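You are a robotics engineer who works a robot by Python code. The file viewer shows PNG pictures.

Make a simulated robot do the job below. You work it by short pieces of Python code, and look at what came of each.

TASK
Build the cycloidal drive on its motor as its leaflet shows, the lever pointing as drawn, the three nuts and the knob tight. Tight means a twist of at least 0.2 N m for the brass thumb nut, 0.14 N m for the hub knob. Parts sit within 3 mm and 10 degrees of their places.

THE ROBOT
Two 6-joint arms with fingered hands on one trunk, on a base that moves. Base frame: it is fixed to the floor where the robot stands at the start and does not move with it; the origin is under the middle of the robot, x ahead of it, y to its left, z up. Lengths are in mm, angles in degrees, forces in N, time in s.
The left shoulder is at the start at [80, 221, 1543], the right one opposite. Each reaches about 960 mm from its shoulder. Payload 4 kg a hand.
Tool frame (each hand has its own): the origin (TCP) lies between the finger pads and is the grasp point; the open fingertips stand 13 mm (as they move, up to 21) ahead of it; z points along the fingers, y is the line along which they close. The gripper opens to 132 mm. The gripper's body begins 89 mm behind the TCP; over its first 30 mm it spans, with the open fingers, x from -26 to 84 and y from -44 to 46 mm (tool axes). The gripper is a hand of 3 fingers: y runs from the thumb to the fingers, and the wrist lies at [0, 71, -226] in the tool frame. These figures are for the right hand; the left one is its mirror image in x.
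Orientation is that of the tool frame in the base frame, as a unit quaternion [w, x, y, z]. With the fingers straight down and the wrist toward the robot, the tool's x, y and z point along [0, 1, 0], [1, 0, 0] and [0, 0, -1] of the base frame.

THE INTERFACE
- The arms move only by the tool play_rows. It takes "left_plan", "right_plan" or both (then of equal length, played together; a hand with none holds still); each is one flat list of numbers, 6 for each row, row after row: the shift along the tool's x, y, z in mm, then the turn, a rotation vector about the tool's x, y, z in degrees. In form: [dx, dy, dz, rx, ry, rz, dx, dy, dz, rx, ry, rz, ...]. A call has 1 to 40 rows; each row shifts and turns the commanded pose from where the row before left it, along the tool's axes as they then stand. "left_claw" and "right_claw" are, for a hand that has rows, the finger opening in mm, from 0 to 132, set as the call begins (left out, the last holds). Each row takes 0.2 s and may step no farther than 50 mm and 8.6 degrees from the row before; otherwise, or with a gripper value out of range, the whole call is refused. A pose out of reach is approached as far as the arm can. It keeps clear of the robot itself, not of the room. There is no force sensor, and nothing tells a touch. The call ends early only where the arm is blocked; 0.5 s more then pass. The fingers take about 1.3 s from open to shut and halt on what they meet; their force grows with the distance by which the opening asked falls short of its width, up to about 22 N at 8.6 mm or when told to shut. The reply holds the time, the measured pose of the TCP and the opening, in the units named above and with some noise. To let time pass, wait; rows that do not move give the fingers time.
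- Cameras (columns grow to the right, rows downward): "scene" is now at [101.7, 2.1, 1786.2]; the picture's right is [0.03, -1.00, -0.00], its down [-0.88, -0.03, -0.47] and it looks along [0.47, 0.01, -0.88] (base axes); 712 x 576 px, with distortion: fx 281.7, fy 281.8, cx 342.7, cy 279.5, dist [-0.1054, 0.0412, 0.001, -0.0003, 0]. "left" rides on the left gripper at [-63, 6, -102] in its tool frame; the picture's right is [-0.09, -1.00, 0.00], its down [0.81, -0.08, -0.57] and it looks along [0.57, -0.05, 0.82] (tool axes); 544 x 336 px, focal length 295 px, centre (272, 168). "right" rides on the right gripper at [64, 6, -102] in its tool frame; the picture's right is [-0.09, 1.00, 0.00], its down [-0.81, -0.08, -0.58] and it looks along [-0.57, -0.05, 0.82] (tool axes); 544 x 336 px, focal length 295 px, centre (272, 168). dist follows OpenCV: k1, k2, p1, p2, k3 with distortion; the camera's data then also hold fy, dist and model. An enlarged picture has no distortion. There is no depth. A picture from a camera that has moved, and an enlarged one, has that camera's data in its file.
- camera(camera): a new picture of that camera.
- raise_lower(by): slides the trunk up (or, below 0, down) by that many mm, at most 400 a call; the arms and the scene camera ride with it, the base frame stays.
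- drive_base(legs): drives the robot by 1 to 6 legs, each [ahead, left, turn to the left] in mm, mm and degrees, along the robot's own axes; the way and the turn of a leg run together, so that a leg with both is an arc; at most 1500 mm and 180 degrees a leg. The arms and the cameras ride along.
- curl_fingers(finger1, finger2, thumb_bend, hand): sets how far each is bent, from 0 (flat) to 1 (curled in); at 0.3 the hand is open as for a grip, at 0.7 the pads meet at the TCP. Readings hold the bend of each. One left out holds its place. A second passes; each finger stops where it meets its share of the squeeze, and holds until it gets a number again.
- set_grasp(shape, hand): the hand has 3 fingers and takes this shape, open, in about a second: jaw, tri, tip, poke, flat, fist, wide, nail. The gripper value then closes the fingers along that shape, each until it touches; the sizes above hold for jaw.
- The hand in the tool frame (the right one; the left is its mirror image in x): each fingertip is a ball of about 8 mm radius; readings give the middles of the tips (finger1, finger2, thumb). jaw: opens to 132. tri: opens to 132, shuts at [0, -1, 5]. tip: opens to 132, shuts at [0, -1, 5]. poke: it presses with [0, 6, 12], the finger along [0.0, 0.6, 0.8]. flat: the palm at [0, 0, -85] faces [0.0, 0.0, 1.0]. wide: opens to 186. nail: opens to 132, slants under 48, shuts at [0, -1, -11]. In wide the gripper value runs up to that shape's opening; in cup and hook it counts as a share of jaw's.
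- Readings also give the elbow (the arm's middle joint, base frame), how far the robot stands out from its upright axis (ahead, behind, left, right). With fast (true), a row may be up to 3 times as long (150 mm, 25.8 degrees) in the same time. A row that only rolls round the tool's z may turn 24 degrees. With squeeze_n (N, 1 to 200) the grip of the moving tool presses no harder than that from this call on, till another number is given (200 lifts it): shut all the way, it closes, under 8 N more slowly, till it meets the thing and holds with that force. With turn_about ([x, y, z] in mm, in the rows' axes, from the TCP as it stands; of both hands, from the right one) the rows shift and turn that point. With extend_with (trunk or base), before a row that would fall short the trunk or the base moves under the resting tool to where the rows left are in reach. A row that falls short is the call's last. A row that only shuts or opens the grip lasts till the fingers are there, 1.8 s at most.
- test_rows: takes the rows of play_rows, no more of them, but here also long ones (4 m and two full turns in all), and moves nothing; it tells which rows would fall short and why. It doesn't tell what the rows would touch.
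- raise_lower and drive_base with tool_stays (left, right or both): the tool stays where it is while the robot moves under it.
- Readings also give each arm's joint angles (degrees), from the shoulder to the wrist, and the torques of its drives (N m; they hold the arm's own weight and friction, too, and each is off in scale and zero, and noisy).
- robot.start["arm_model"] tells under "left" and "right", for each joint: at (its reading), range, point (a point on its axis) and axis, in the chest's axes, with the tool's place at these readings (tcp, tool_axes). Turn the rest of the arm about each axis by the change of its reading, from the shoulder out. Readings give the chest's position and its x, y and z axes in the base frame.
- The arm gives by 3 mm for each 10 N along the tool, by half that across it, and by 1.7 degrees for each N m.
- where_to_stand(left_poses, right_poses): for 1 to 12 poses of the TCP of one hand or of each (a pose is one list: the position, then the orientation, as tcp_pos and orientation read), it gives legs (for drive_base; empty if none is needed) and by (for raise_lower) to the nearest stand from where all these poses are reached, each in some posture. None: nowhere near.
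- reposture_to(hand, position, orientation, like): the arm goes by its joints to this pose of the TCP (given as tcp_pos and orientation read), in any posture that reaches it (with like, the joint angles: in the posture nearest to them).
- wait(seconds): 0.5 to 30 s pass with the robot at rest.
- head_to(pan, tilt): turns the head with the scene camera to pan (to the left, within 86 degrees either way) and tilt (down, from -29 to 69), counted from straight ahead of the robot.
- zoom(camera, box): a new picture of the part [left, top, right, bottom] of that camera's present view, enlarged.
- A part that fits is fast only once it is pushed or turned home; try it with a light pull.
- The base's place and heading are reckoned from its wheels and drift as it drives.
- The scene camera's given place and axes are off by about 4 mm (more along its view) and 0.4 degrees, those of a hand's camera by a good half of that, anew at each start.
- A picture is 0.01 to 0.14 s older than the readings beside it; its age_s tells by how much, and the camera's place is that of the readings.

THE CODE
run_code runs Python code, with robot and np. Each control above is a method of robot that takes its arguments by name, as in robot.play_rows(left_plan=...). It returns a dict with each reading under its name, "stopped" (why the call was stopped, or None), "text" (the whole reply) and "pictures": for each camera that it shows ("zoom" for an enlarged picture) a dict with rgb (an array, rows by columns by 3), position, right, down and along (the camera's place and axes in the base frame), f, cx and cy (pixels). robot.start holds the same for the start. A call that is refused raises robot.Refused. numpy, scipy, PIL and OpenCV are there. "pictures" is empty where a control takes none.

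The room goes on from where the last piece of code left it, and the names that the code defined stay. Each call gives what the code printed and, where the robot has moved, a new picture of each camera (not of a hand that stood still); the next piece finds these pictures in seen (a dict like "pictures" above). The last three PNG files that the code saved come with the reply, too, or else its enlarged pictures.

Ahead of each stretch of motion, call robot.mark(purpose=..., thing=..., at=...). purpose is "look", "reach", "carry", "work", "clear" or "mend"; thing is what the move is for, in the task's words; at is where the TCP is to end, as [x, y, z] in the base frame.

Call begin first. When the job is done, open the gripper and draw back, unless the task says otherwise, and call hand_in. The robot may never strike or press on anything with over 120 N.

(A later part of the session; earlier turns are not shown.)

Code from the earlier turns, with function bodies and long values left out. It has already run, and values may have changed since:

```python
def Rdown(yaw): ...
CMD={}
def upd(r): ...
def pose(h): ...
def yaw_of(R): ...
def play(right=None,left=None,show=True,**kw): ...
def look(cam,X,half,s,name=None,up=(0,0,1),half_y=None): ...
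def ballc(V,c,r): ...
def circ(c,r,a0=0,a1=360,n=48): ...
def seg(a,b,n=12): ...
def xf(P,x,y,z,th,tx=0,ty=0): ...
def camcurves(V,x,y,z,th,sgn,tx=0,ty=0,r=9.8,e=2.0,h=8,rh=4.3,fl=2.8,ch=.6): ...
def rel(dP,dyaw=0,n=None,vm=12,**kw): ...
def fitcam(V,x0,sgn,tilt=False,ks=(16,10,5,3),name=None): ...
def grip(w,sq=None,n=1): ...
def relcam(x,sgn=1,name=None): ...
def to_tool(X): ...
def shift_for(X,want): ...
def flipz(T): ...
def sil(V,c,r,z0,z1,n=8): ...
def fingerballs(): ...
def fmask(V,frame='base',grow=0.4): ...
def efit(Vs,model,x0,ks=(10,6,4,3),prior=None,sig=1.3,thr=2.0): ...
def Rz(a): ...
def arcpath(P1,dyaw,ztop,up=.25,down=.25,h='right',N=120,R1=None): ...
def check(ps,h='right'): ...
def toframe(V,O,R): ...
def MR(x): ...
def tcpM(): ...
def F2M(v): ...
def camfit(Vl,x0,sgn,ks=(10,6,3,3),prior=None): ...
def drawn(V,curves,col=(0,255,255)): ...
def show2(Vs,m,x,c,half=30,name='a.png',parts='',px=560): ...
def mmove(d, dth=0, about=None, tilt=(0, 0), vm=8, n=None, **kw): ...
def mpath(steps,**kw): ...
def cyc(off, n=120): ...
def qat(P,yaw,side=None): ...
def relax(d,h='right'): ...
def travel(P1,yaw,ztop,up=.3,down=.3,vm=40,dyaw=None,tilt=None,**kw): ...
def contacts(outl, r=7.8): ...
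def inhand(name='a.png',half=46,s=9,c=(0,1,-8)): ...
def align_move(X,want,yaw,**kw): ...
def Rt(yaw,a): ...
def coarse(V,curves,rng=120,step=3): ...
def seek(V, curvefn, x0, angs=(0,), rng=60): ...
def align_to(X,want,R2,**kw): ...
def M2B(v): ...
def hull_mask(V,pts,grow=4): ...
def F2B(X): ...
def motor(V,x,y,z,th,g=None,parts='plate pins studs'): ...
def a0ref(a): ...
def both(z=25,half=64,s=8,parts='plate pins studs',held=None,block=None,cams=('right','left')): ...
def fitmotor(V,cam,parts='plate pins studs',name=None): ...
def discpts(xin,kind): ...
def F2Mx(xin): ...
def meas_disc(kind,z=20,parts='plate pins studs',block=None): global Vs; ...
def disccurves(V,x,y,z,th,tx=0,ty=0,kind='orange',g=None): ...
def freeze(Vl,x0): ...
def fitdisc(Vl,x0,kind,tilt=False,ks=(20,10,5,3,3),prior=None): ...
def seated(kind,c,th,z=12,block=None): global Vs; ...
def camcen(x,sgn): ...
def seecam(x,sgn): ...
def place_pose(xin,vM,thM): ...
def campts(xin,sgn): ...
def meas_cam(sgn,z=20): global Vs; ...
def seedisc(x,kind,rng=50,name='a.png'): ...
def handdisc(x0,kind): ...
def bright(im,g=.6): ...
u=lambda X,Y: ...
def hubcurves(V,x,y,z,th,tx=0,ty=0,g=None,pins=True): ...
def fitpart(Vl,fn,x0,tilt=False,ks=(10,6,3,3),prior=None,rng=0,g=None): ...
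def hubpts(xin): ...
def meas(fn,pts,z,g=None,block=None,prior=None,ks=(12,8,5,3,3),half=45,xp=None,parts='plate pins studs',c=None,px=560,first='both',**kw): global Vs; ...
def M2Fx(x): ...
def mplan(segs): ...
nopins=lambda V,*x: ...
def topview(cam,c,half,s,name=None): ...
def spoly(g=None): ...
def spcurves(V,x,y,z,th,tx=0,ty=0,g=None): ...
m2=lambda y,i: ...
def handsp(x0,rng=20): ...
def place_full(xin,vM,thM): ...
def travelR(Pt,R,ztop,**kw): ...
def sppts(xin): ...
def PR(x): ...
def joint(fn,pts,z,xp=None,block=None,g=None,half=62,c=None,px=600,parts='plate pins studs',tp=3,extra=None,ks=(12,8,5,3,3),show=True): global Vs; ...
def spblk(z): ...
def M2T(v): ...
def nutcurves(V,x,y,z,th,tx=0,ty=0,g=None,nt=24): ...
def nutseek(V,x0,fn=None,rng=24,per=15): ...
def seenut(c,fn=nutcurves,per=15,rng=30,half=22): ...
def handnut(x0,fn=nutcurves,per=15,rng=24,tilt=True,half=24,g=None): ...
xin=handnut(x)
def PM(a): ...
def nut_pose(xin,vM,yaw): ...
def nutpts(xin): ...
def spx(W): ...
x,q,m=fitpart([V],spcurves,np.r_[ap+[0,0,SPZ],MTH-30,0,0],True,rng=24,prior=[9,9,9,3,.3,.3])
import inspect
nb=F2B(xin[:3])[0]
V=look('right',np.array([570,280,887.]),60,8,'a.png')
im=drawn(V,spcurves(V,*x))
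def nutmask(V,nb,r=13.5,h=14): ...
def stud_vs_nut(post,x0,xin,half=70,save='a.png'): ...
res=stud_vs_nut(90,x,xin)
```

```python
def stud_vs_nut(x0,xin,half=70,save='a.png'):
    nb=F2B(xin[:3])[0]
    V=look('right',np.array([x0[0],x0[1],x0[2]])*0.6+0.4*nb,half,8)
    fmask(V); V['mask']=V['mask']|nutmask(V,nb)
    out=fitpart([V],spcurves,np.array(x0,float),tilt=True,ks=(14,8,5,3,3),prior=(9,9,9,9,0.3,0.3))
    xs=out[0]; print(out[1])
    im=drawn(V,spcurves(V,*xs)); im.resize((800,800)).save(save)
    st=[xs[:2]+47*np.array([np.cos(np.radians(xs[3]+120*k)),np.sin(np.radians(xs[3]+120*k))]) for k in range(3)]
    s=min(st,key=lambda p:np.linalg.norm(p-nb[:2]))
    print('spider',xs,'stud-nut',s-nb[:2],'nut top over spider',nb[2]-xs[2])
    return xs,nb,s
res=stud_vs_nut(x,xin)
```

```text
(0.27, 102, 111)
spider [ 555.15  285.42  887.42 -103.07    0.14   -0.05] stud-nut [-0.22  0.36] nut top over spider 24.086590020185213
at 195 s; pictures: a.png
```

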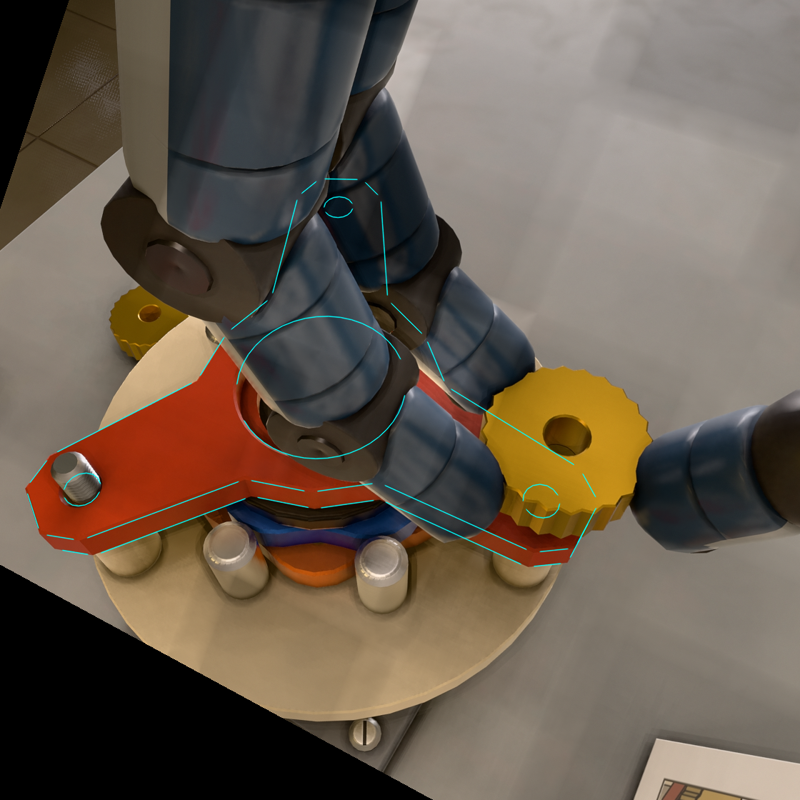

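```python
robot.mark(purpose='carry',thing='brass thumb nut',at=[602,302,908])
r=rel([0,0,-3.8],n=2)
print(pose('right')[0], CMD['right'][0])
res=stud_vs_nut(res[0],xin)
Vl=look('left',np.array([600.4,305.5,903]),28,16,'b.png')
```

```text
right t 195.6 pos [601.5 302.6 907.3] err [-2.08  1.08 -0.75] rot err [-0.2   0.12 -0.26] yaw -152.3 w 18.0
[601.5 302.6 907.3] [603.58 301.52 908.05]
(0.28, 100, 108)
spider [ 554.07  285.63  887.14 -102.94    0.14   -0.04] stud-nut [-0.24 -0.12] nut top over spider 20.851382880178903
at 196 s; pictures: scene, right, a.png, b.png
```

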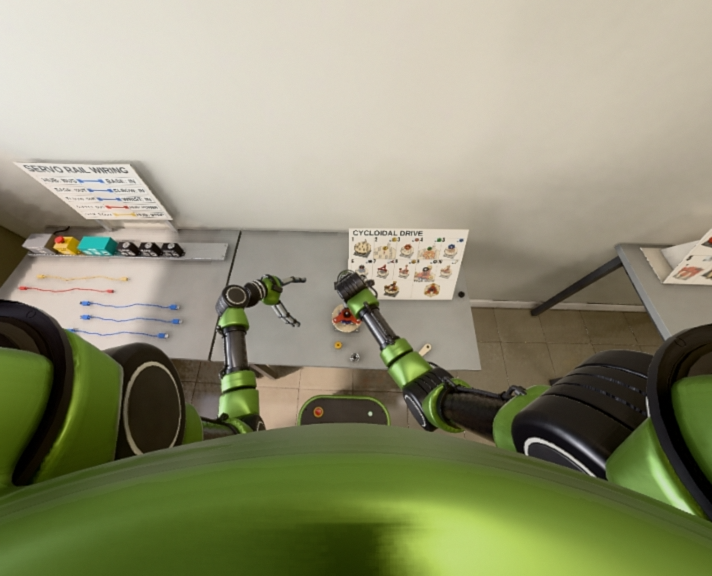

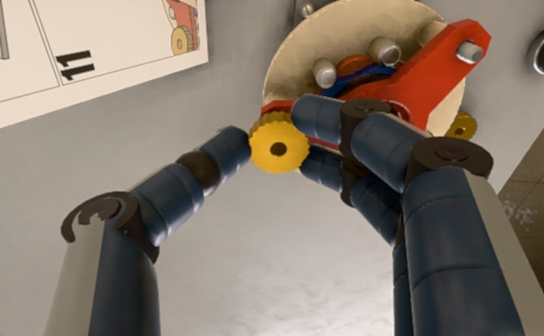

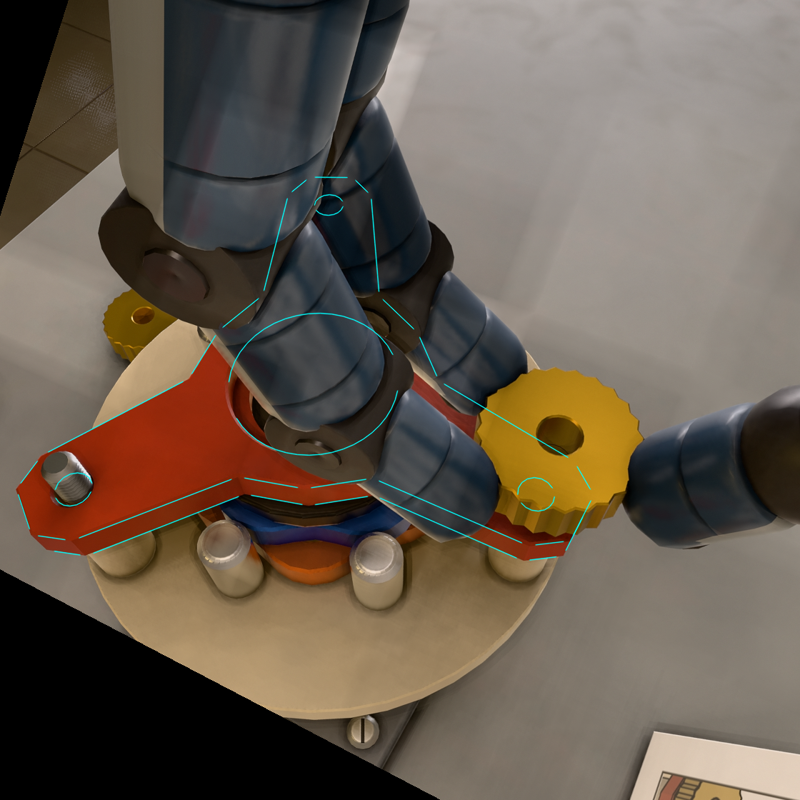

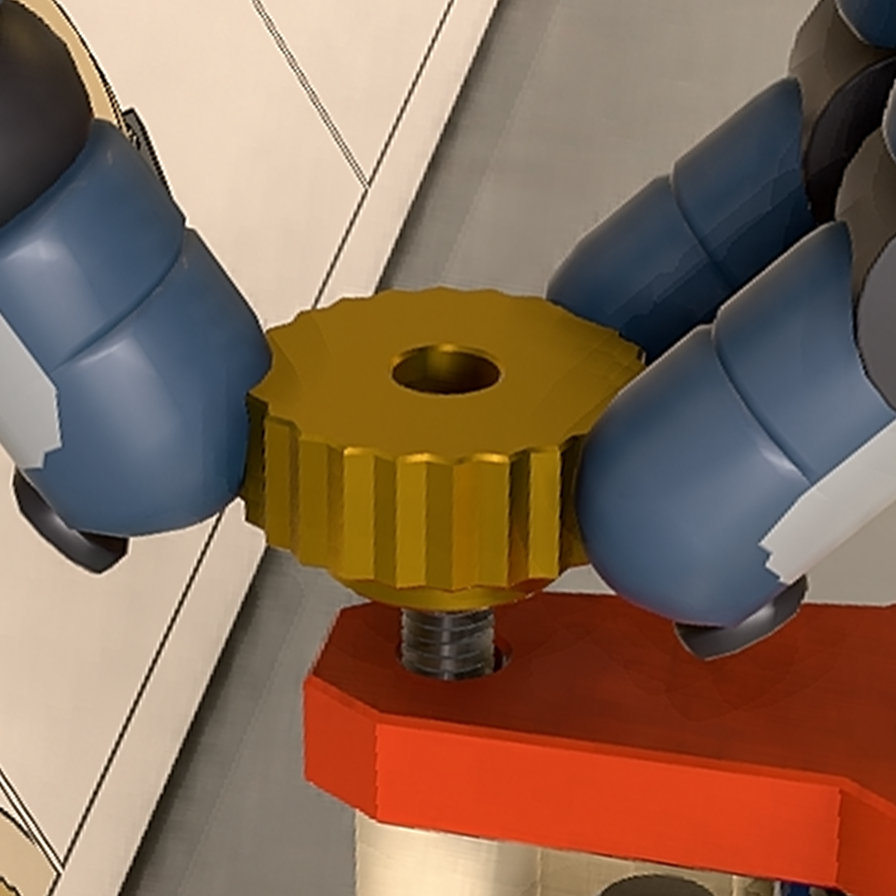

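```python
r=rel([0,0,-2.5],n=2)
print(pose('right')[0], CMD['right'][0])
res=stud_vs_nut(res[0],xin)
Vl=look('left',np.array([600.4,305.5,903]),28,16,'b.png')
```

```text
right t 196.2 pos [601.6 302.4 906.7] err [-1.98  0.88  1.15] rot err [-0.29  0.18 -0.26] yaw -152.3 w 18.0
[601.6 302.4 906.7] [603.58 301.52 905.55]
(0.27, 91, 101)
spider [ 553.44  284.33  886.56 -102.9    -0.     -0.07] stud-nut [-0.   -0.11] nut top over spider 18.67217901520064
at 196 s; pictures: scene, a.png, b.png
```

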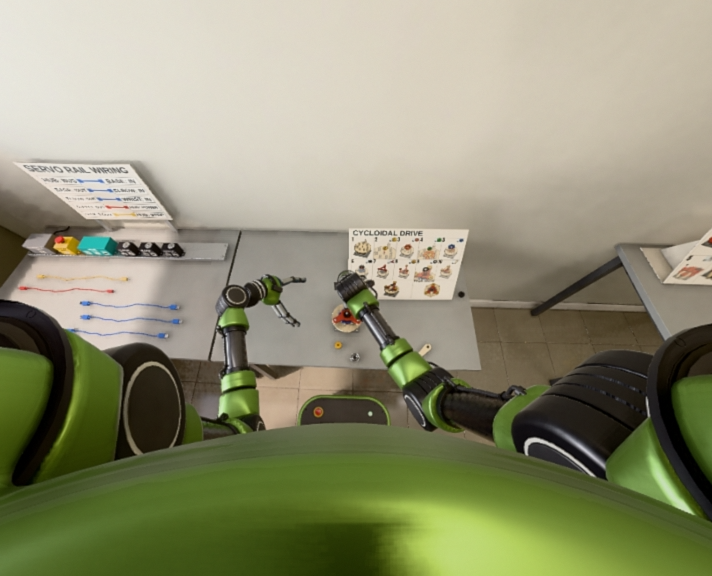

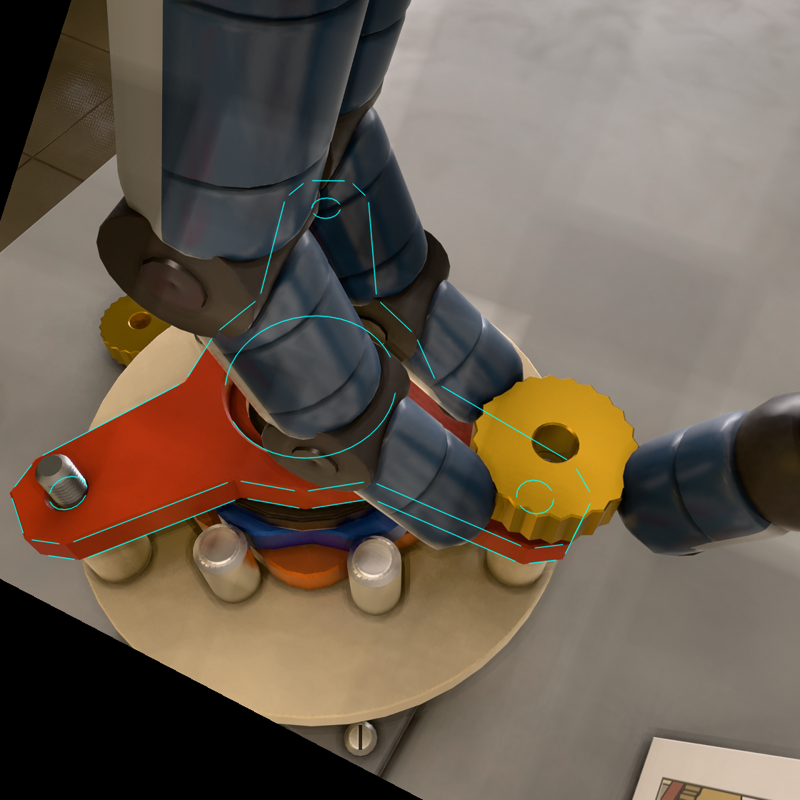

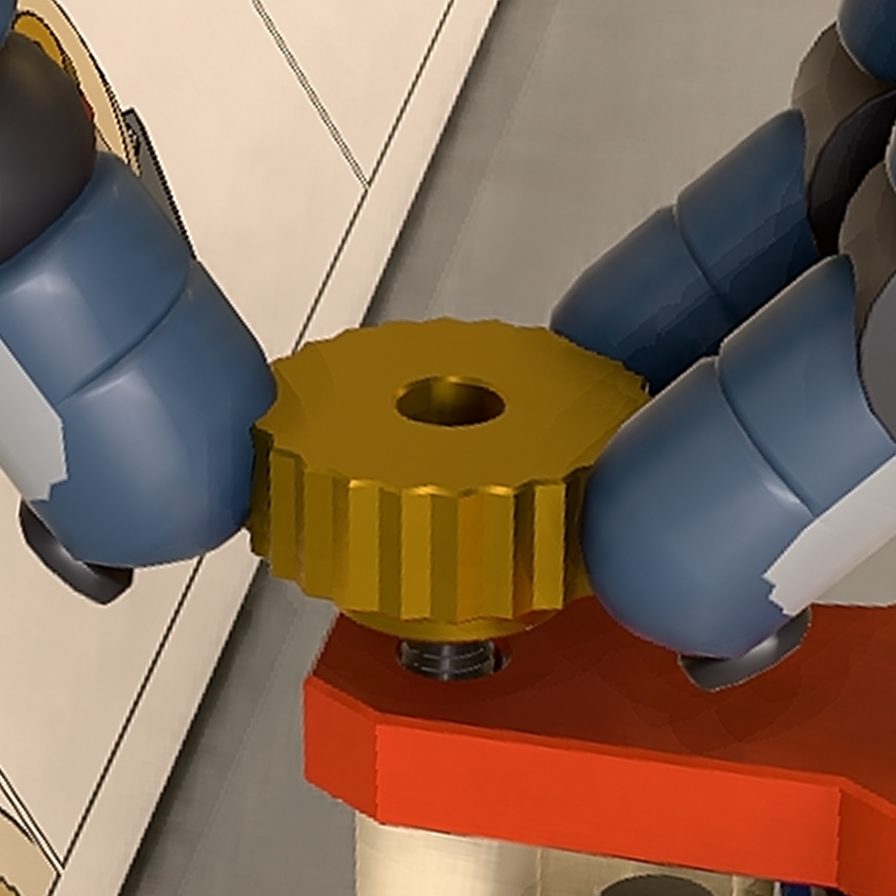

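```python
r=rel([0,0,-2.3],n=2)
print(pose('right')[0], CMD['right'][0])
res=stud_vs_nut(res[0],xin)
Vl=look('left',np.array([600.4,305.5,903]),28,16,'b.png')
```

```text
right t 196.8 pos [601.  301.7 905.4] err [-2.58  0.18  2.15] rot err [-0.29  0.18 -0.26] yaw -152.3 w 17.8
[601.  301.7 905.4] [603.58 301.52 903.25]
(0.28, 90, 99)
spider [ 554.76  285.39  887.04 -102.89   -0.04   -0.07] stud-nut [-0.25  0.18] nut top over spider 17.499531843326736
at 197 s; pictures: scene, a.png, b.png
```

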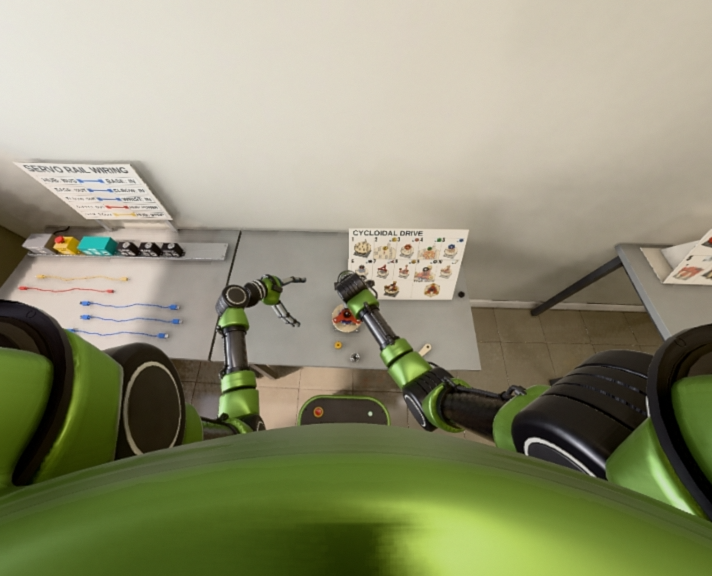

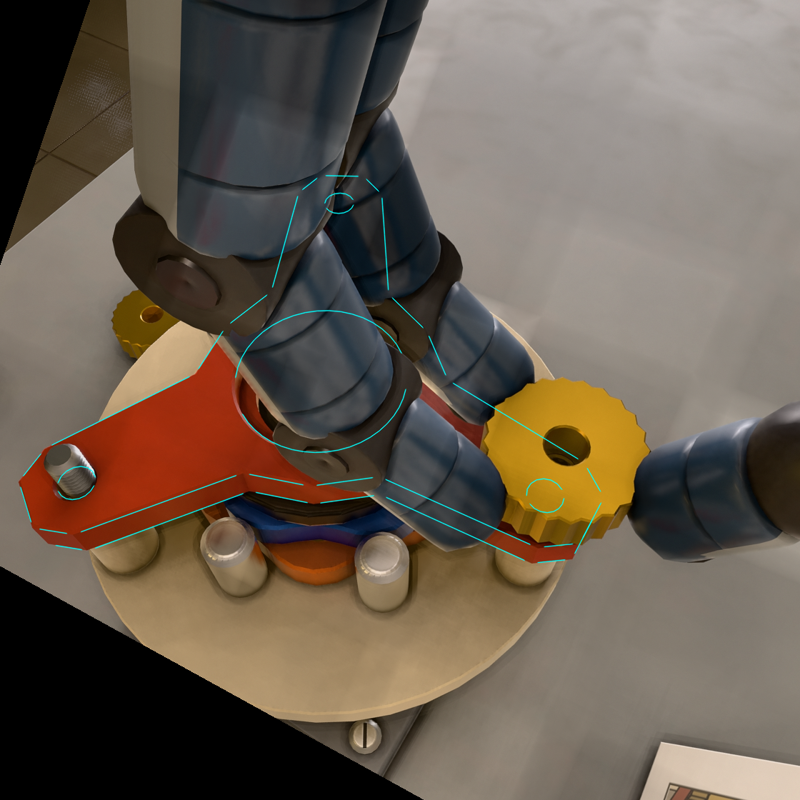

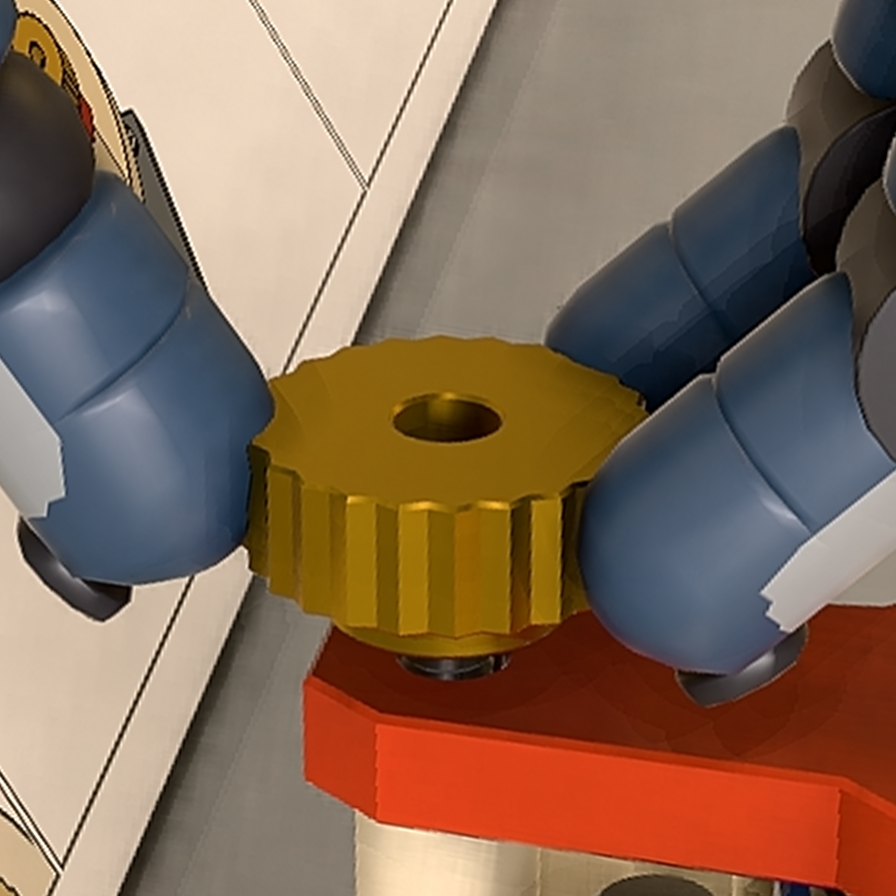

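```python
AX=np.array([-0.5,1.55,0.])   # nut axis in true tool frame
def axis_now(cmd=True):
    P,R=CMD['right'] if cmd else pose('right')
    return P+R@AX
def spin(yaw0,yaw1,C0,C1,step=8.4,**kw):
    n=int(np.ceil(abs(yaw1-yaw0)/step)); ps=[]
    for i in range(1,n+1):
        f=i/n; R=Rdown(yaw0+(yaw1-yaw0)*f); C=np.array(C0)+(np.array(C1)-np.array(C0))*f
        ps.append((C-R@AX,R))
    return ps
print(axis_now(), axis_now(False), yaw_of(CMD['right'][1]))
C0=axis_now(); C1=np.array([601.0,301.5,C0[2]-0.3])
ps=spin(208,92,C0,C1)
print(check(ps))
robot.mark(purpose='work',thing='brass thumb nut',at=[600,302,903])
r=play(right=ps)
print('axis meas',axis_now(False),'cmd',axis_now())
Vl=look('left',np.array([600.4,305.5,903]),28,16,'b.png')
Vi=inhand('a.png',half=24,s=14)
```

```text
[601.97 301.23 903.25] [599.4  301.42 905.41] -152.00000000000003
True
right t 200.1 pos [598.8 300.9 903.7] err [-1.75  0.97  0.75] rot err [-0.11 -0.23 -0.28] yaw 91.7 w 18.0
axis meas [599.25 302.46 903.7 ] cmd [601.   301.5  902.95]
at 200 s; pictures: scene, right, b.png
```

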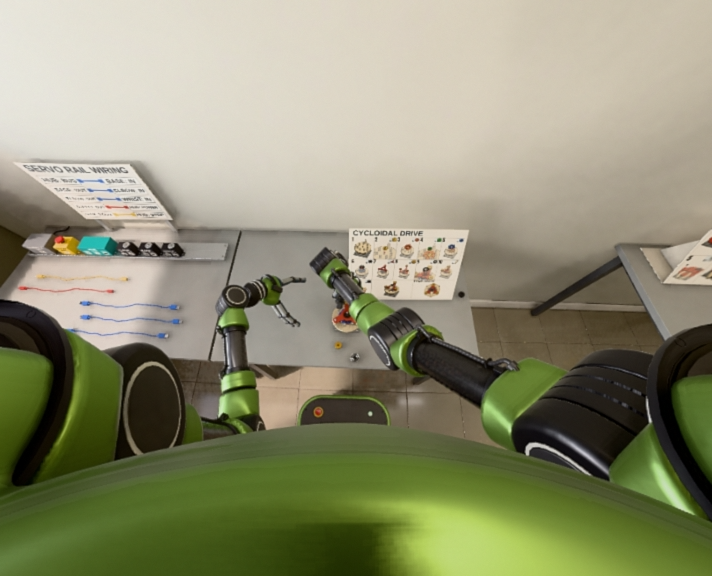

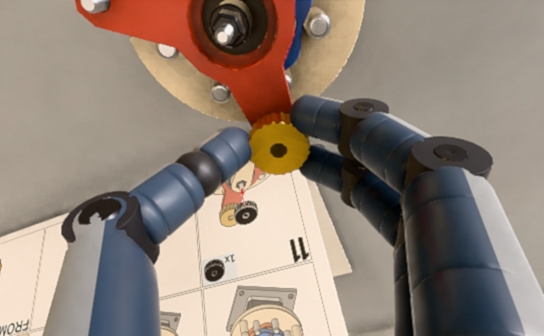

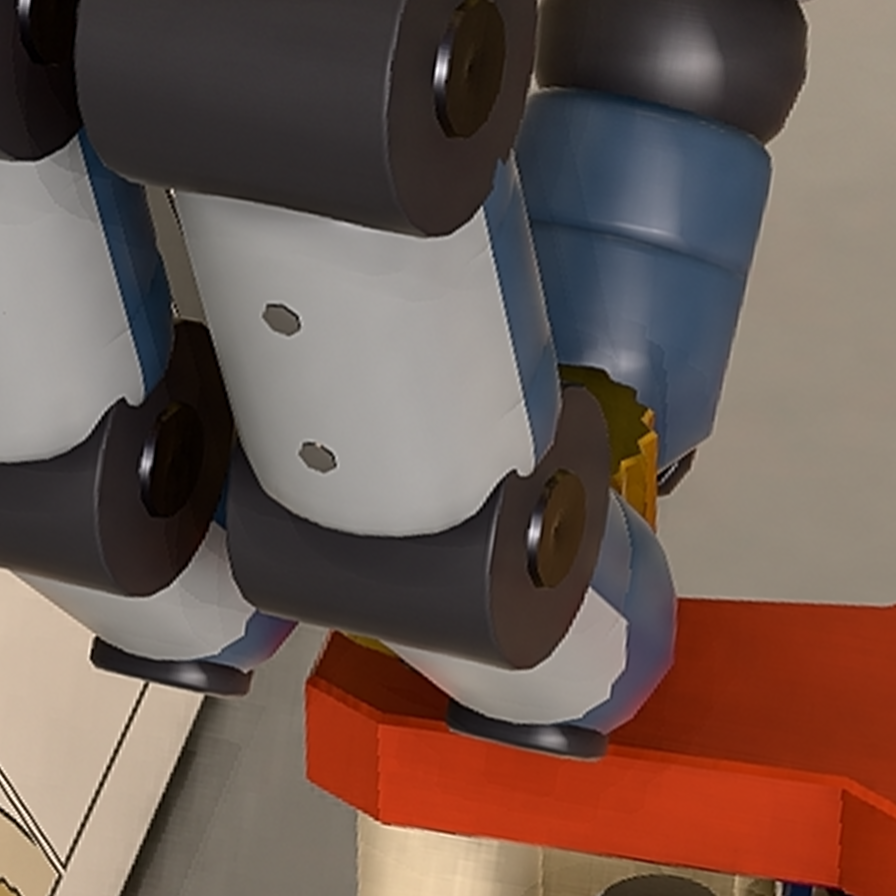

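```python
C0=axis_now(); C1=np.array([600.2,301.8,C0[2]-0.5])
ps=spin(92,-118,C0,C1)
print(check(ps))
r=play(right=ps)
print('axis meas',axis_now(False),'cmd',axis_now())
Vl=look('left',np.array([600.4,305.5,903]),28,16,'b.png')
xin2=handnut(xin); print(xin2)
```

```text
True
right t 205.8 pos [601.5 302.1 903.6] err [ 0.13 -0.83  1.15] rot err [ 0.08 -0.14 -0.24] yaw -118.2 w 17.1
axis meas [600.33 300.97 903.6 ] cmd [600.2  301.8  902.45]
in hand [ 2.69  1.29  0.13  7.48 -0.2  -1.09] (0.48, 86, 99)
[ 2.69  1.29  0.13  7.48 -0.2  -1.09]
at 206 s; pictures: scene, right, b.png, a.png
```

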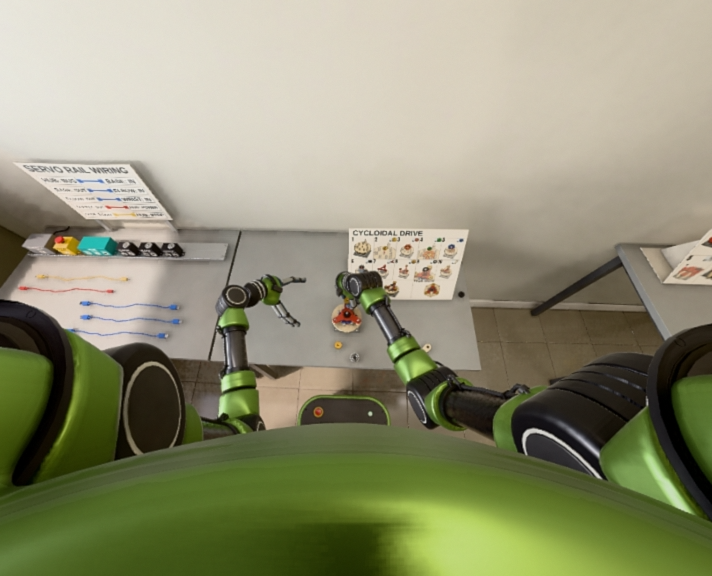

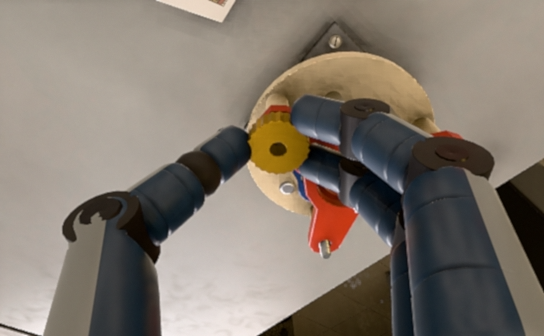

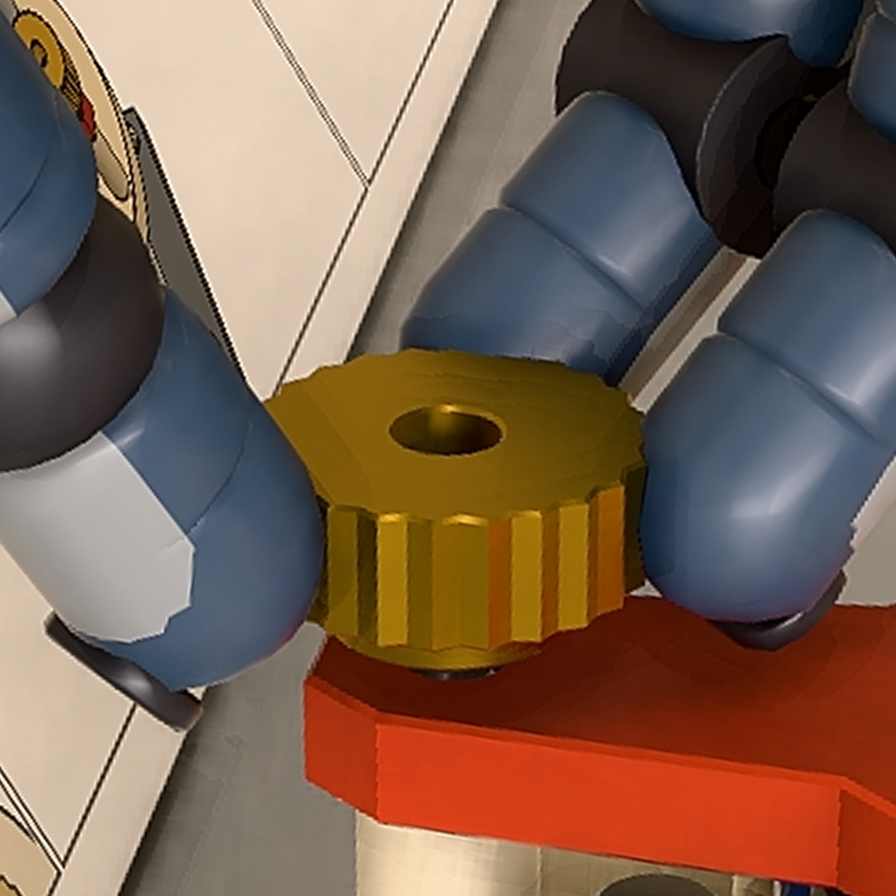

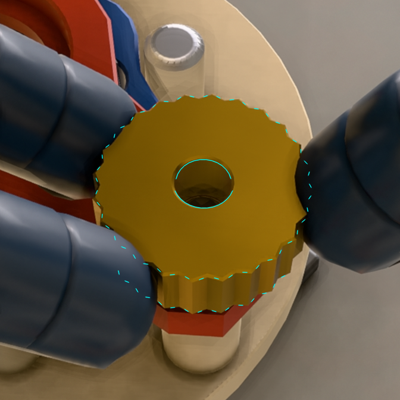

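```python
def roll(dyaw,step=24.0,claw=None,sq=None,dz=0,lead=1,ease=True,**kw):
    """pure roll about the nut axis; dyaw>0 is anticlockwise from above"""
    n=int(np.ceil(abs(dyaw)/step-1e-6))
    if ease and n>=4:
        w=np.r_[0.5,np.ones(n-1),0.5]
    else: w=np.ones(n)
    w=w/w.sum()
    rows=[]
    if lead:
        rows+= [0,0,0,0,0,0]*lead
    if dz: rows+=[0,0,-dz,0,0,0]
    for f in w: rows+=[0,0,0,0,0,-dyaw*f]
    k=dict(right_plan=[float(v) for v in rows],turn_about=[float(v) for v in AX],**kw)
    if claw is not None: k['right_claw']=claw
    if sq is not None: k['squeeze_n']=sq
    r=robot.play_rows(**k)
    P,R=CMD['right']; C=P+R@AX+np.array([0,0,dz]); R2=Rz(dyaw)@R
    upd(r); CMD['right']=(C-R2@AX,R2)
    P1,R1=pose('right')
    print('t',r.get('time'),'stopped',r['stopped'],'axis',axis_now(False),'cmd',axis_now(),'yaw',round(yaw_of(R1),2),'cmd',round(yaw_of(R2),2))
    return r
print(Rz(90)); print([k for k in r.keys()]); print(r['text'])
```

```text
[[ 0. -1.  0.]
 [ 1.  0.  0.]
 [ 0.  0.  1.]]
['stopped', 'text', 't', 'left_tcp_pos', 'left_orientation', 'left_width', 'left_shape', 'left_bend', 'left_fingertips', 'left_joint angles', 'left_joint torques', 'left_elbow', 'right_tcp_pos', 'right_orientation', 'right_width', 'right_shape', 'right_bend', 'right_fingertips', 'right_joint angles', 'right_joint torques', 'right_elbow', "right joints allow a turn about the tool's z of", 'trunk travel left (down, up)', 'robot x, y, heading', 'stands out', 'chest position', 'chest axes', 'head pan, tilt', 'pictures']
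t: 205.8
left_tcp_pos: [506.6, 440.9, 991.5]
left_orientation: [0.149, 0.717, -0.617, 0.288]
left_width: 131.9
left_shape: jaw
left_bend: [0.3, 0.3, 0.3]
left_fingertips: [[-11.7, 74.3, 4.8], [13.2, 73.7, 4.6], [0.2, -75.6, 4.1]]
left_joint angles: [16.5, -11.2, 0.0, 99.4, 54.9, -59.5, 152.1]
left_joint torques: [-0.24, 6.48, -0.07, 8.42, 0.56, 0.38, 0.11]
left_elbow: [97.8, 365.2, 1209.2]
right_tcp_pos: [601.5, 302.1, 903.6]
right_orientation: [-0.001, 0.97, -0.244, 0.001]
right_width: 17.1
right_shape: jaw
right_bend: [0.66, 0.65, 0.64]
right_fingertips: [[12.0, 14.9, 4.3], [-12.7, 15.9, 6.2], [0.4, -18.3, 3.7]]
right_joint angles: [-25.1, 6.1, 0.0, 75.7, 17.6, -44.6, 152.0]
right_joint torques: [-2.32, 8.48, 0.37, 6.1, 0.5, -0.12, 0.22]
right_elbow: [319.8, 13.5, 1216.4]
right joints allow a turn about the tool's z of: [10.0, -330.0]
trunk travel left (down, up): [-838.0, 2.0]
robot x, y, heading: [120.8, 150.5, 17.2]
stands out: [570.0, 290.0, 375.0, 316.0]
chest position: [121.7, 150.6, 1584.5]
chest axes: [[0.9549, 0.2968, -0.0019], [-0.2968, 0.9549, -0.0002], [0.0018, 0.0008, 1.0]]
head pan, tilt: [1.7, 62.0]
at 206 s; pictures: none, as the robot has not moved
```

```python
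def roll(dyaw,step=24.0,claw=None,sq=None,dz=0,lead=1,ease=True,**kw):
    n=int(np.ceil(abs(dyaw)/step-1e-6))
    w=np.r_[0.5,np.ones(n-1),0.5] if (ease and n>=4) else np.ones(n)
    w=w/w.sum()
    rows=[0,0,0,0,0,0]*lead
    if dz: rows+=[0,0,-dz,0,0,0]
    for f in w: rows+=[0,0,0,0,0,-dyaw*f]
    k=dict(right_plan=[float(v) for v in rows],turn_about=[float(v) for v in AX],**kw)
    if claw is not None: k['right_claw']=claw
    if sq is not None: k['squeeze_n']=sq
    P,R=CMD['right']; C=P+R@AX+np.array([0,0,dz]); R2=Rz(dyaw)@R
    r=robot.play_rows(**k)
    upd(r); CMD['right']=(C-R2@AX,R2)
    P1,R1=pose('right')
    print('t',r['t'],'stopped',r['stopped'],'axis',axis_now(False),'cmd',axis_now(),'yaw',round(yaw_of(R1),2),'cmd',round(yaw_of(R2),2),'w',r['right_width'],'tq',r['right_joint torques'][-1],'tips',r['right_fingertips'])
    return r
robot.mark(purpose='work',thing='brass thumb nut',at=[601.6,301.5,903])
r=roll(326,claw=29,sq=200)
Vl=look('left',np.array([600.4,305.5,903]),28,16,'b.png')
xin2=handnut(xin); print(xin2)
```

```text
t 210.4 stopped None axis [597.9  302.51 903.2 ] cmd [600.2  301.8  902.45] yaw -152.01 cmd -152.0 w 28.8 tq -0.17 tips [[11.6, 21.8, 5.2], [-12.4, 22.8, 5.6], [0.2, -24.7, 3.7]]
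in hand [ 2.29  1.93 -0.06 10.48 -0.58  0.64] (0.52, 124, 152)
[ 2.29  1.93 -0.06 10.48 -0.58  0.64]
at 210 s; pictures: scene, right, b.png, a.png
```

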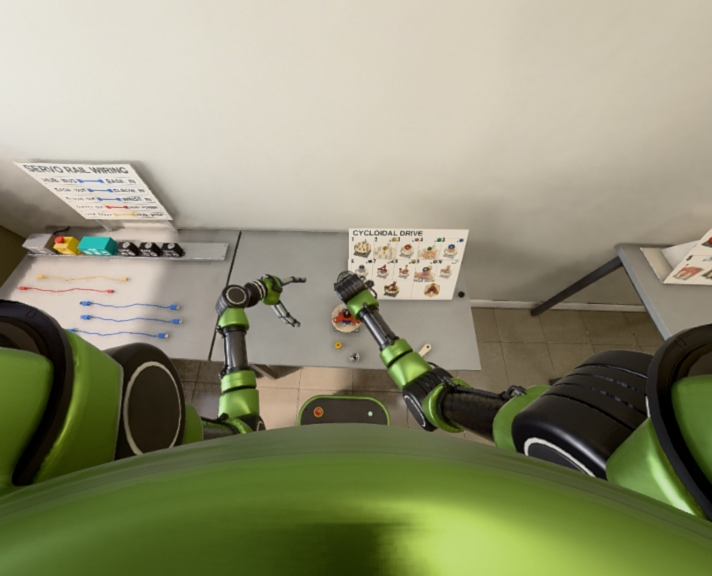

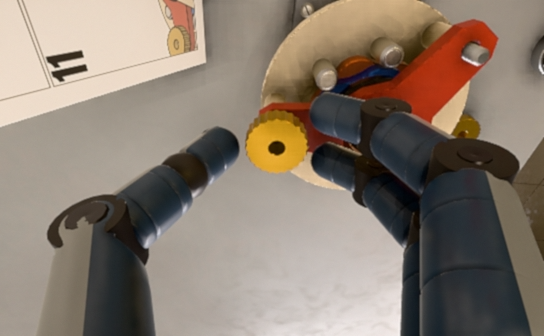

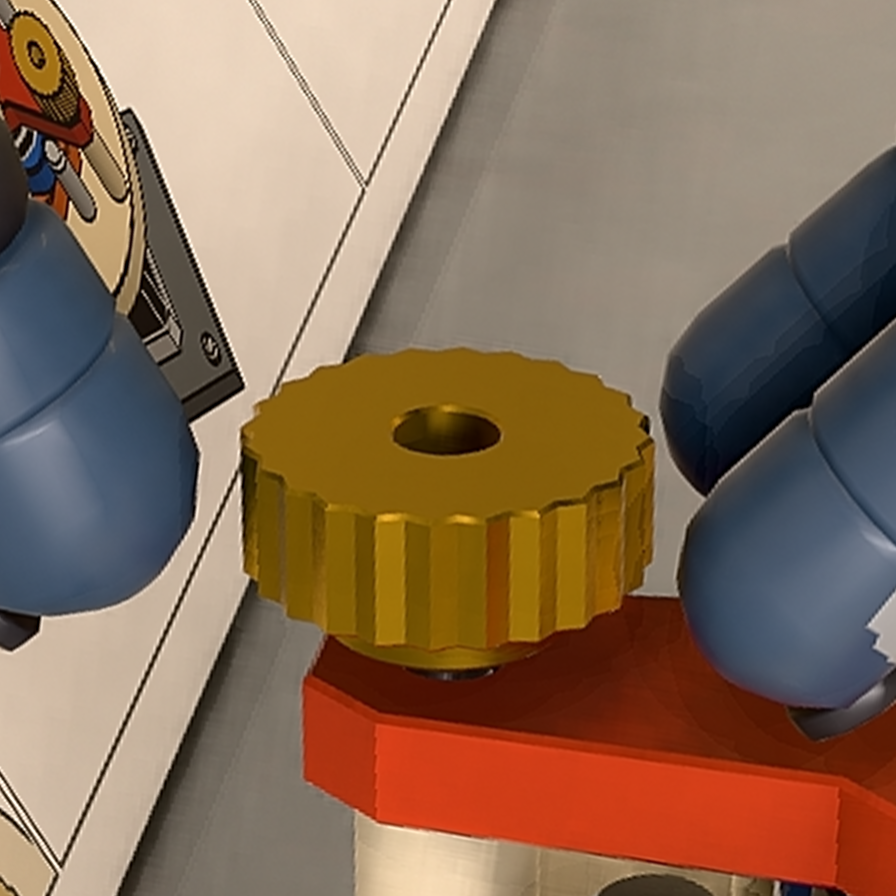

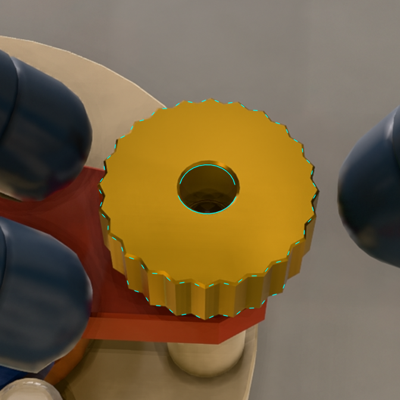

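```python
import cv2
def tm(img,ref,box,srch=70):
    x0,y0,x1,y1=box; T=ref[y0:y1,x0:x1].astype(np.float32)
    X0=max(0,x0-srch);Y0=max(0,y0-srch); S=img[Y0:y1+srch,X0:x1+srch].astype(np.float32)
    m=cv2.matchTemplate(S,T,cv2.TM_CCOEFF_NORMED); j,i=np.unravel_index(m.argmax(),m.shape)
    def sub(a,b,c): return 0.5*(a-c)/(a-2*b+c)
    try: di=sub(*m[j,i-1:i+2]); dj=sub(*m[j-1:j+2,i])
    except Exception: di=dj=0
    return np.array([X0+i+di-x0,Y0+j+dj-y0]),float(m.max())
REF=Vl['rgb'].copy()
def nutdrop(name=None):
    V=look('left',np.array([600.4,305.5,903]),28,16,name)
    a,qa=tm(V['rgb'],REF,(380,395,515,465)); b,qb=tm(V['rgb'],REF,(290,700,420,830),20)
    d=a-b; print('nut drop mm',round(d[1]/14,2),'side',round(d[0]/16,2),round(qa,2),round(qb,2)); return d[1]/14
r=roll(-326,step=18,claw=0,sq=10); nutdrop()
r=roll(326,claw=29,sq=200,dz=-0.5)
r=roll(-326,step=18,claw=0,sq=10); nutdrop('b.png')
xin2=handnut(xin2); print(xin2)
```

```text
t 215.7 stopped None axis [599.93 302.07 903.29] cmd [600.2  301.8  902.45] yaw -118.13 cmd -118.0 w 16.6 tq 0.29 tips [[12.5, 15.9, 4.5], [-11.9, 15.9, 5.3], [-0.3, -17.1, 3.6]]
nut drop mm 0.94 side -0.02 0.93 0.99
t 220.5 stopped None axis [598.   302.71 902.  ] cmd [600.2  301.8  901.95] yaw -152.01 cmd -152.0 w 28.4 tq -0.17 tips [[12.3, 21.6, 5.5], [-12.4, 22.9, 5.6], [0.4, -23.7, 4.7]]
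t 225.9 stopped None axis [600.63 301.27 902.1 ] cmd [600.2  301.8  901.95] yaw -118.24 cmd -118.0 w 18.1 tq 0.28 tips [[12.5, 15.1, 5.3], [-12.0, 14.6, 4.9], [0.2, -18.6, 3.4]]
nut drop mm 1.66 side -0.15 0.93 0.98
in hand [ 1.91  2.54  0.1  21.03  0.11 -1.04] (0.49, 82, 98)
[ 1.91  2.54  0.1  21.03  0.11 -1.04]
at 226 s; pictures: scene, right, b.png, a.png
```

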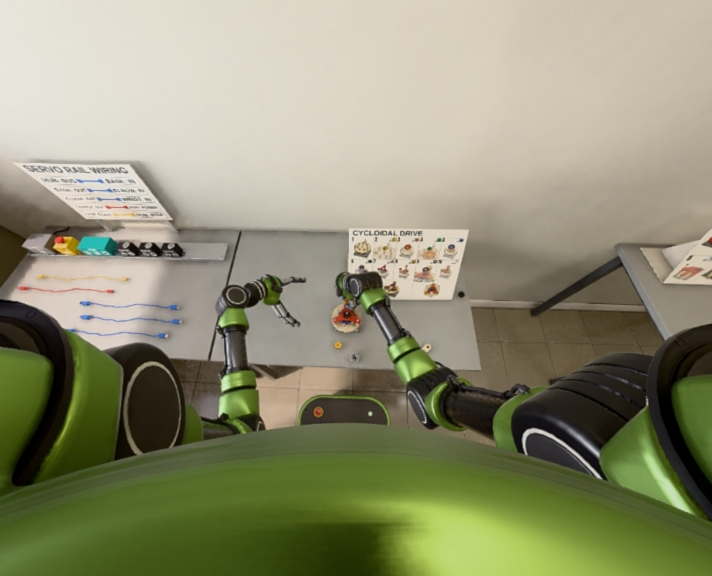

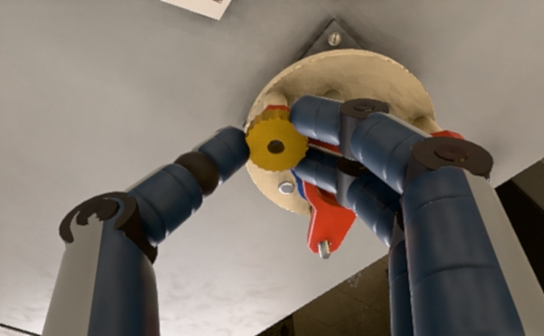

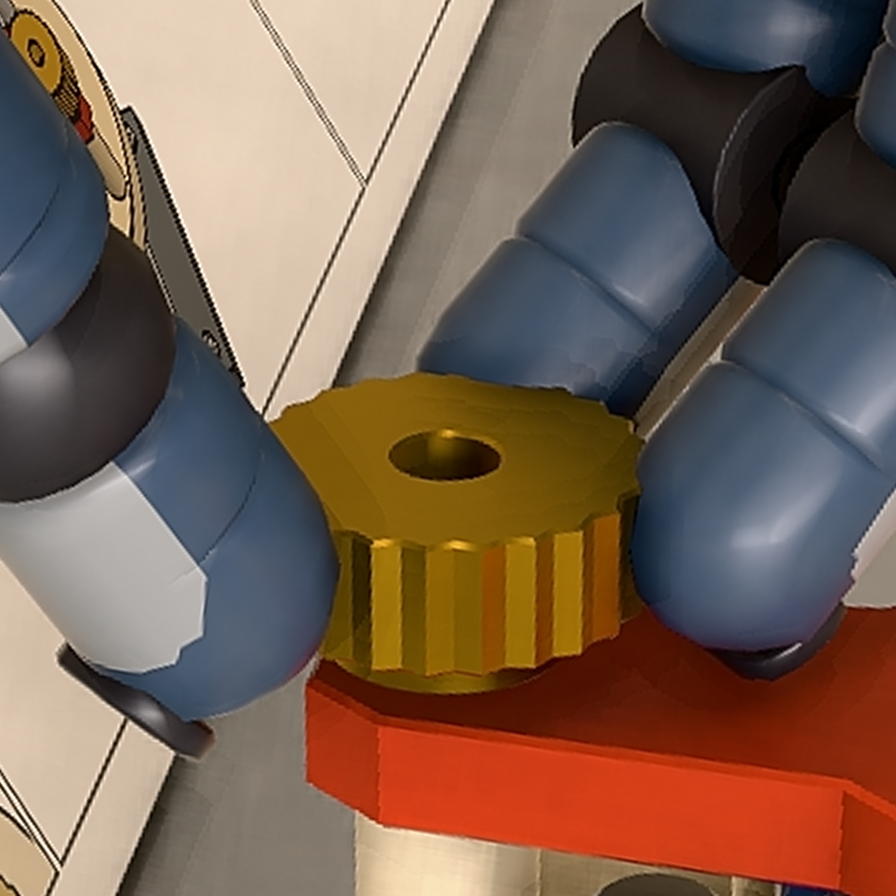

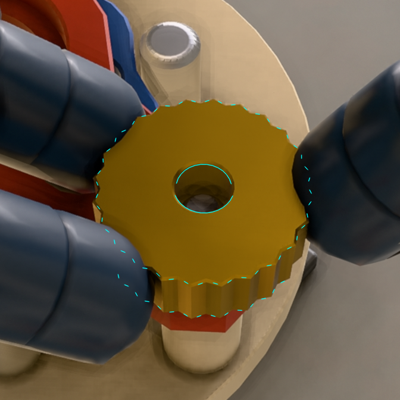

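```python
def tq(n=6):
    v=[]
    for i in range(n):
        v.append(robot.camera(camera='right').get('right_joint torques',[np.nan])[-1])
    return np.round(v,2)
r=roll(326,claw=29,sq=200)
nutdrop()
r=roll(-60,step=15,claw=0,sq=200); print(tq())
xin2=handnut(xin2)
```

```text
t 230.3 stopped None axis [598.9  303.42 902.7 ] cmd [600.2  301.8  901.95] yaw -152.1 cmd -152.0 w 29.6 tq -0.15 tips [[11.6, 22.1, 4.8], [-11.8, 21.4, 4.9], [-0.1, -24.0, 3.9]]
nut drop mm 1.64 side -0.1 0.99 0.99
t 232.5 stopped None axis [600.95 303.55 902.19] cmd [600.2  301.8  901.95] yaw 147.9 cmd 148.0 w 18.2 tq -0.49 tips [[11.7, 15.2, 4.6], [-11.8, 13.7, 5.5], [-0.1, -17.5, 3.1]]
[nan nan nan nan nan nan]
in hand [ 2.46  2.59 -0.66 25.71 -0.65 -0.73] (0.27, 85, 92)
at 233 s; pictures: scene, right, a.png
```

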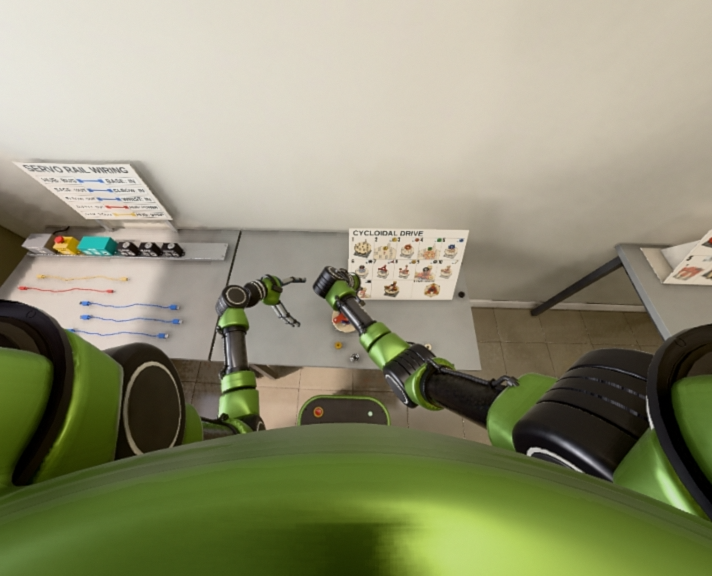

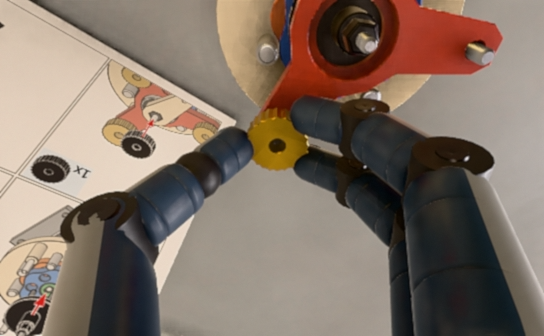

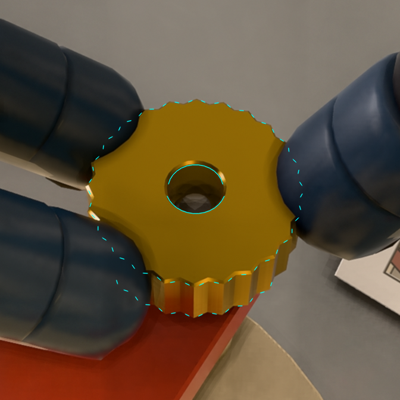

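```python
am=robot.start['arm_model']['right']
print(am)
print(r['right_joint angles'], r['right_joint torques'])
c=robot.camera(camera='right'); print([k for k in c.keys()])
```

```text
{'at': [-0.96, 50.2, 0.0, 25.94, 0.69, -116.01, 1.04], 'range': [[-107.0, 107.0], [-66.0, 124.0], [0.0, 0.0], [2.0, 147.0], [-164.0, 164.0], [-115.0, 115.0], [-172.0, 172.0]], 'point': [[73.7, -220.9, 104.0], [74.1, -220.9, 0.4], [160.8, -219.4, -71.3], [387.3, -215.6, -209.2], [484.6, -214.0, -271.9], [710.6, -210.2, -326.8], [666.0, -210.2, -380.7]], 'axis': [[0.0038, 0.0, -1.0], [0.0168, -0.9999, 0.0], [0.0, 0.0, 0.0], [0.0168, -0.9999, 0.0], [0.9717, 0.0163, -0.2358], [0.014, -0.9998, -0.0116], [-0.6381, 0.0, -0.7699]], 'slides': [False, False, False, False, False, False, False], 'tcp': [641.3, -210.2, -552.8], 'tool_axes': [[0.0, 1.0, 0.0001], [1.0, 0.0, 0.0061], [0.0061, 0.0001, -1.0]]}
[-36.5, 15.8, 0.0, 62.7, -41.3, -78.4, -85.5] [-0.99, 11.83, 0.3, 5.14, -0.73, -1.1, -0.49]
['stopped', 'text', 'taken', 'pictures']
at 233 s; pictures: none, as the robot has not moved
```

```python
def lag():
    P,R=pose('right'); return ((yaw_of(R)-yaw_of(CMD['right'][1])+180)%360-180)
for i in range(4):
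    r=roll(-62,step=16,lead=0,ease=False); print('lag',round(lag(),2), r['right_joint torques'])
    xin2=handnut(xin2)
    if lag()>0.25: break
nutdrop('b.png')
```

```text
t 233.9 stopped None axis [599.91 303.41 903.  ] cmd [600.2  301.8  901.95] yaw 85.76 cmd 86.0 w 18.4 tq -0.58 tips [[11.7, 15.2, 4.6], [-11.3, 15.6, 5.2], [-0.4, -17.4, 3.7]]
lag -0.24 [-1.11, 14.93, 0.33, 3.77, 0.19, -1.98, -0.58]
in hand [ 3.06  2.38 -0.59 25.99  2.3   0.17] (0.24, 71, 94)
t 235.3 stopped None axis [599.92 301.27 902.6 ] cmd [600.2  301.8  901.95] yaw 23.83 cmd 24.0 w 18.4 tq -0.27 tips [[11.8, 16.0, 3.6], [-11.3, 15.6, 5.2], [-0.4, -17.4, 3.7]]
lag -0.17 [-1.74, 16.33, 0.46, 4.7, 0.99, -1.55, -0.27]
in hand [ 3.65  2.67 -0.73 40.22  1.72  0.94] (0.38, 74, 94)
t 236.8 stopped None axis [598.91 301.55 902.1 ] cmd [600.2  301.8  901.95] yaw -38.2 cmd -38.0 w 18.3 tq -0.22 tips [[11.6, 16.0, 4.2], [-11.3, 15.6, 5.2], [-0.4, -17.4, 3.7]]
lag -0.2 [-1.4, 15.81, 0.3, 6.67, 0.72, 0.05, -0.22]
in hand [ 3.03  2.89 -0.73 41.5   0.49 -1.71] (0.49, 72, 98)
t 238.3 stopped None axis [598.44 302.86 902.  ] cmd [600.2  301.8  901.95] yaw -99.98 cmd -100.0 w 18.3 tq -0.36 tips [[12.0, 15.4, 4.5], [-11.4, 13.8, 5.6], [-0.4, -17.4, 3.7]]
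lag 0.02 [-0.09, 14.16, 0.38, 9.44, -0.04, 1.18, -0.36]
in hand [ 3.17  2.97 -0.89 55.9   1.94 -0.78] (0.53, 70, 93)
nut drop mm -3.32 side -2.84 0.36 0.44
at 238 s; pictures: scene, right, a.png, b.png
```

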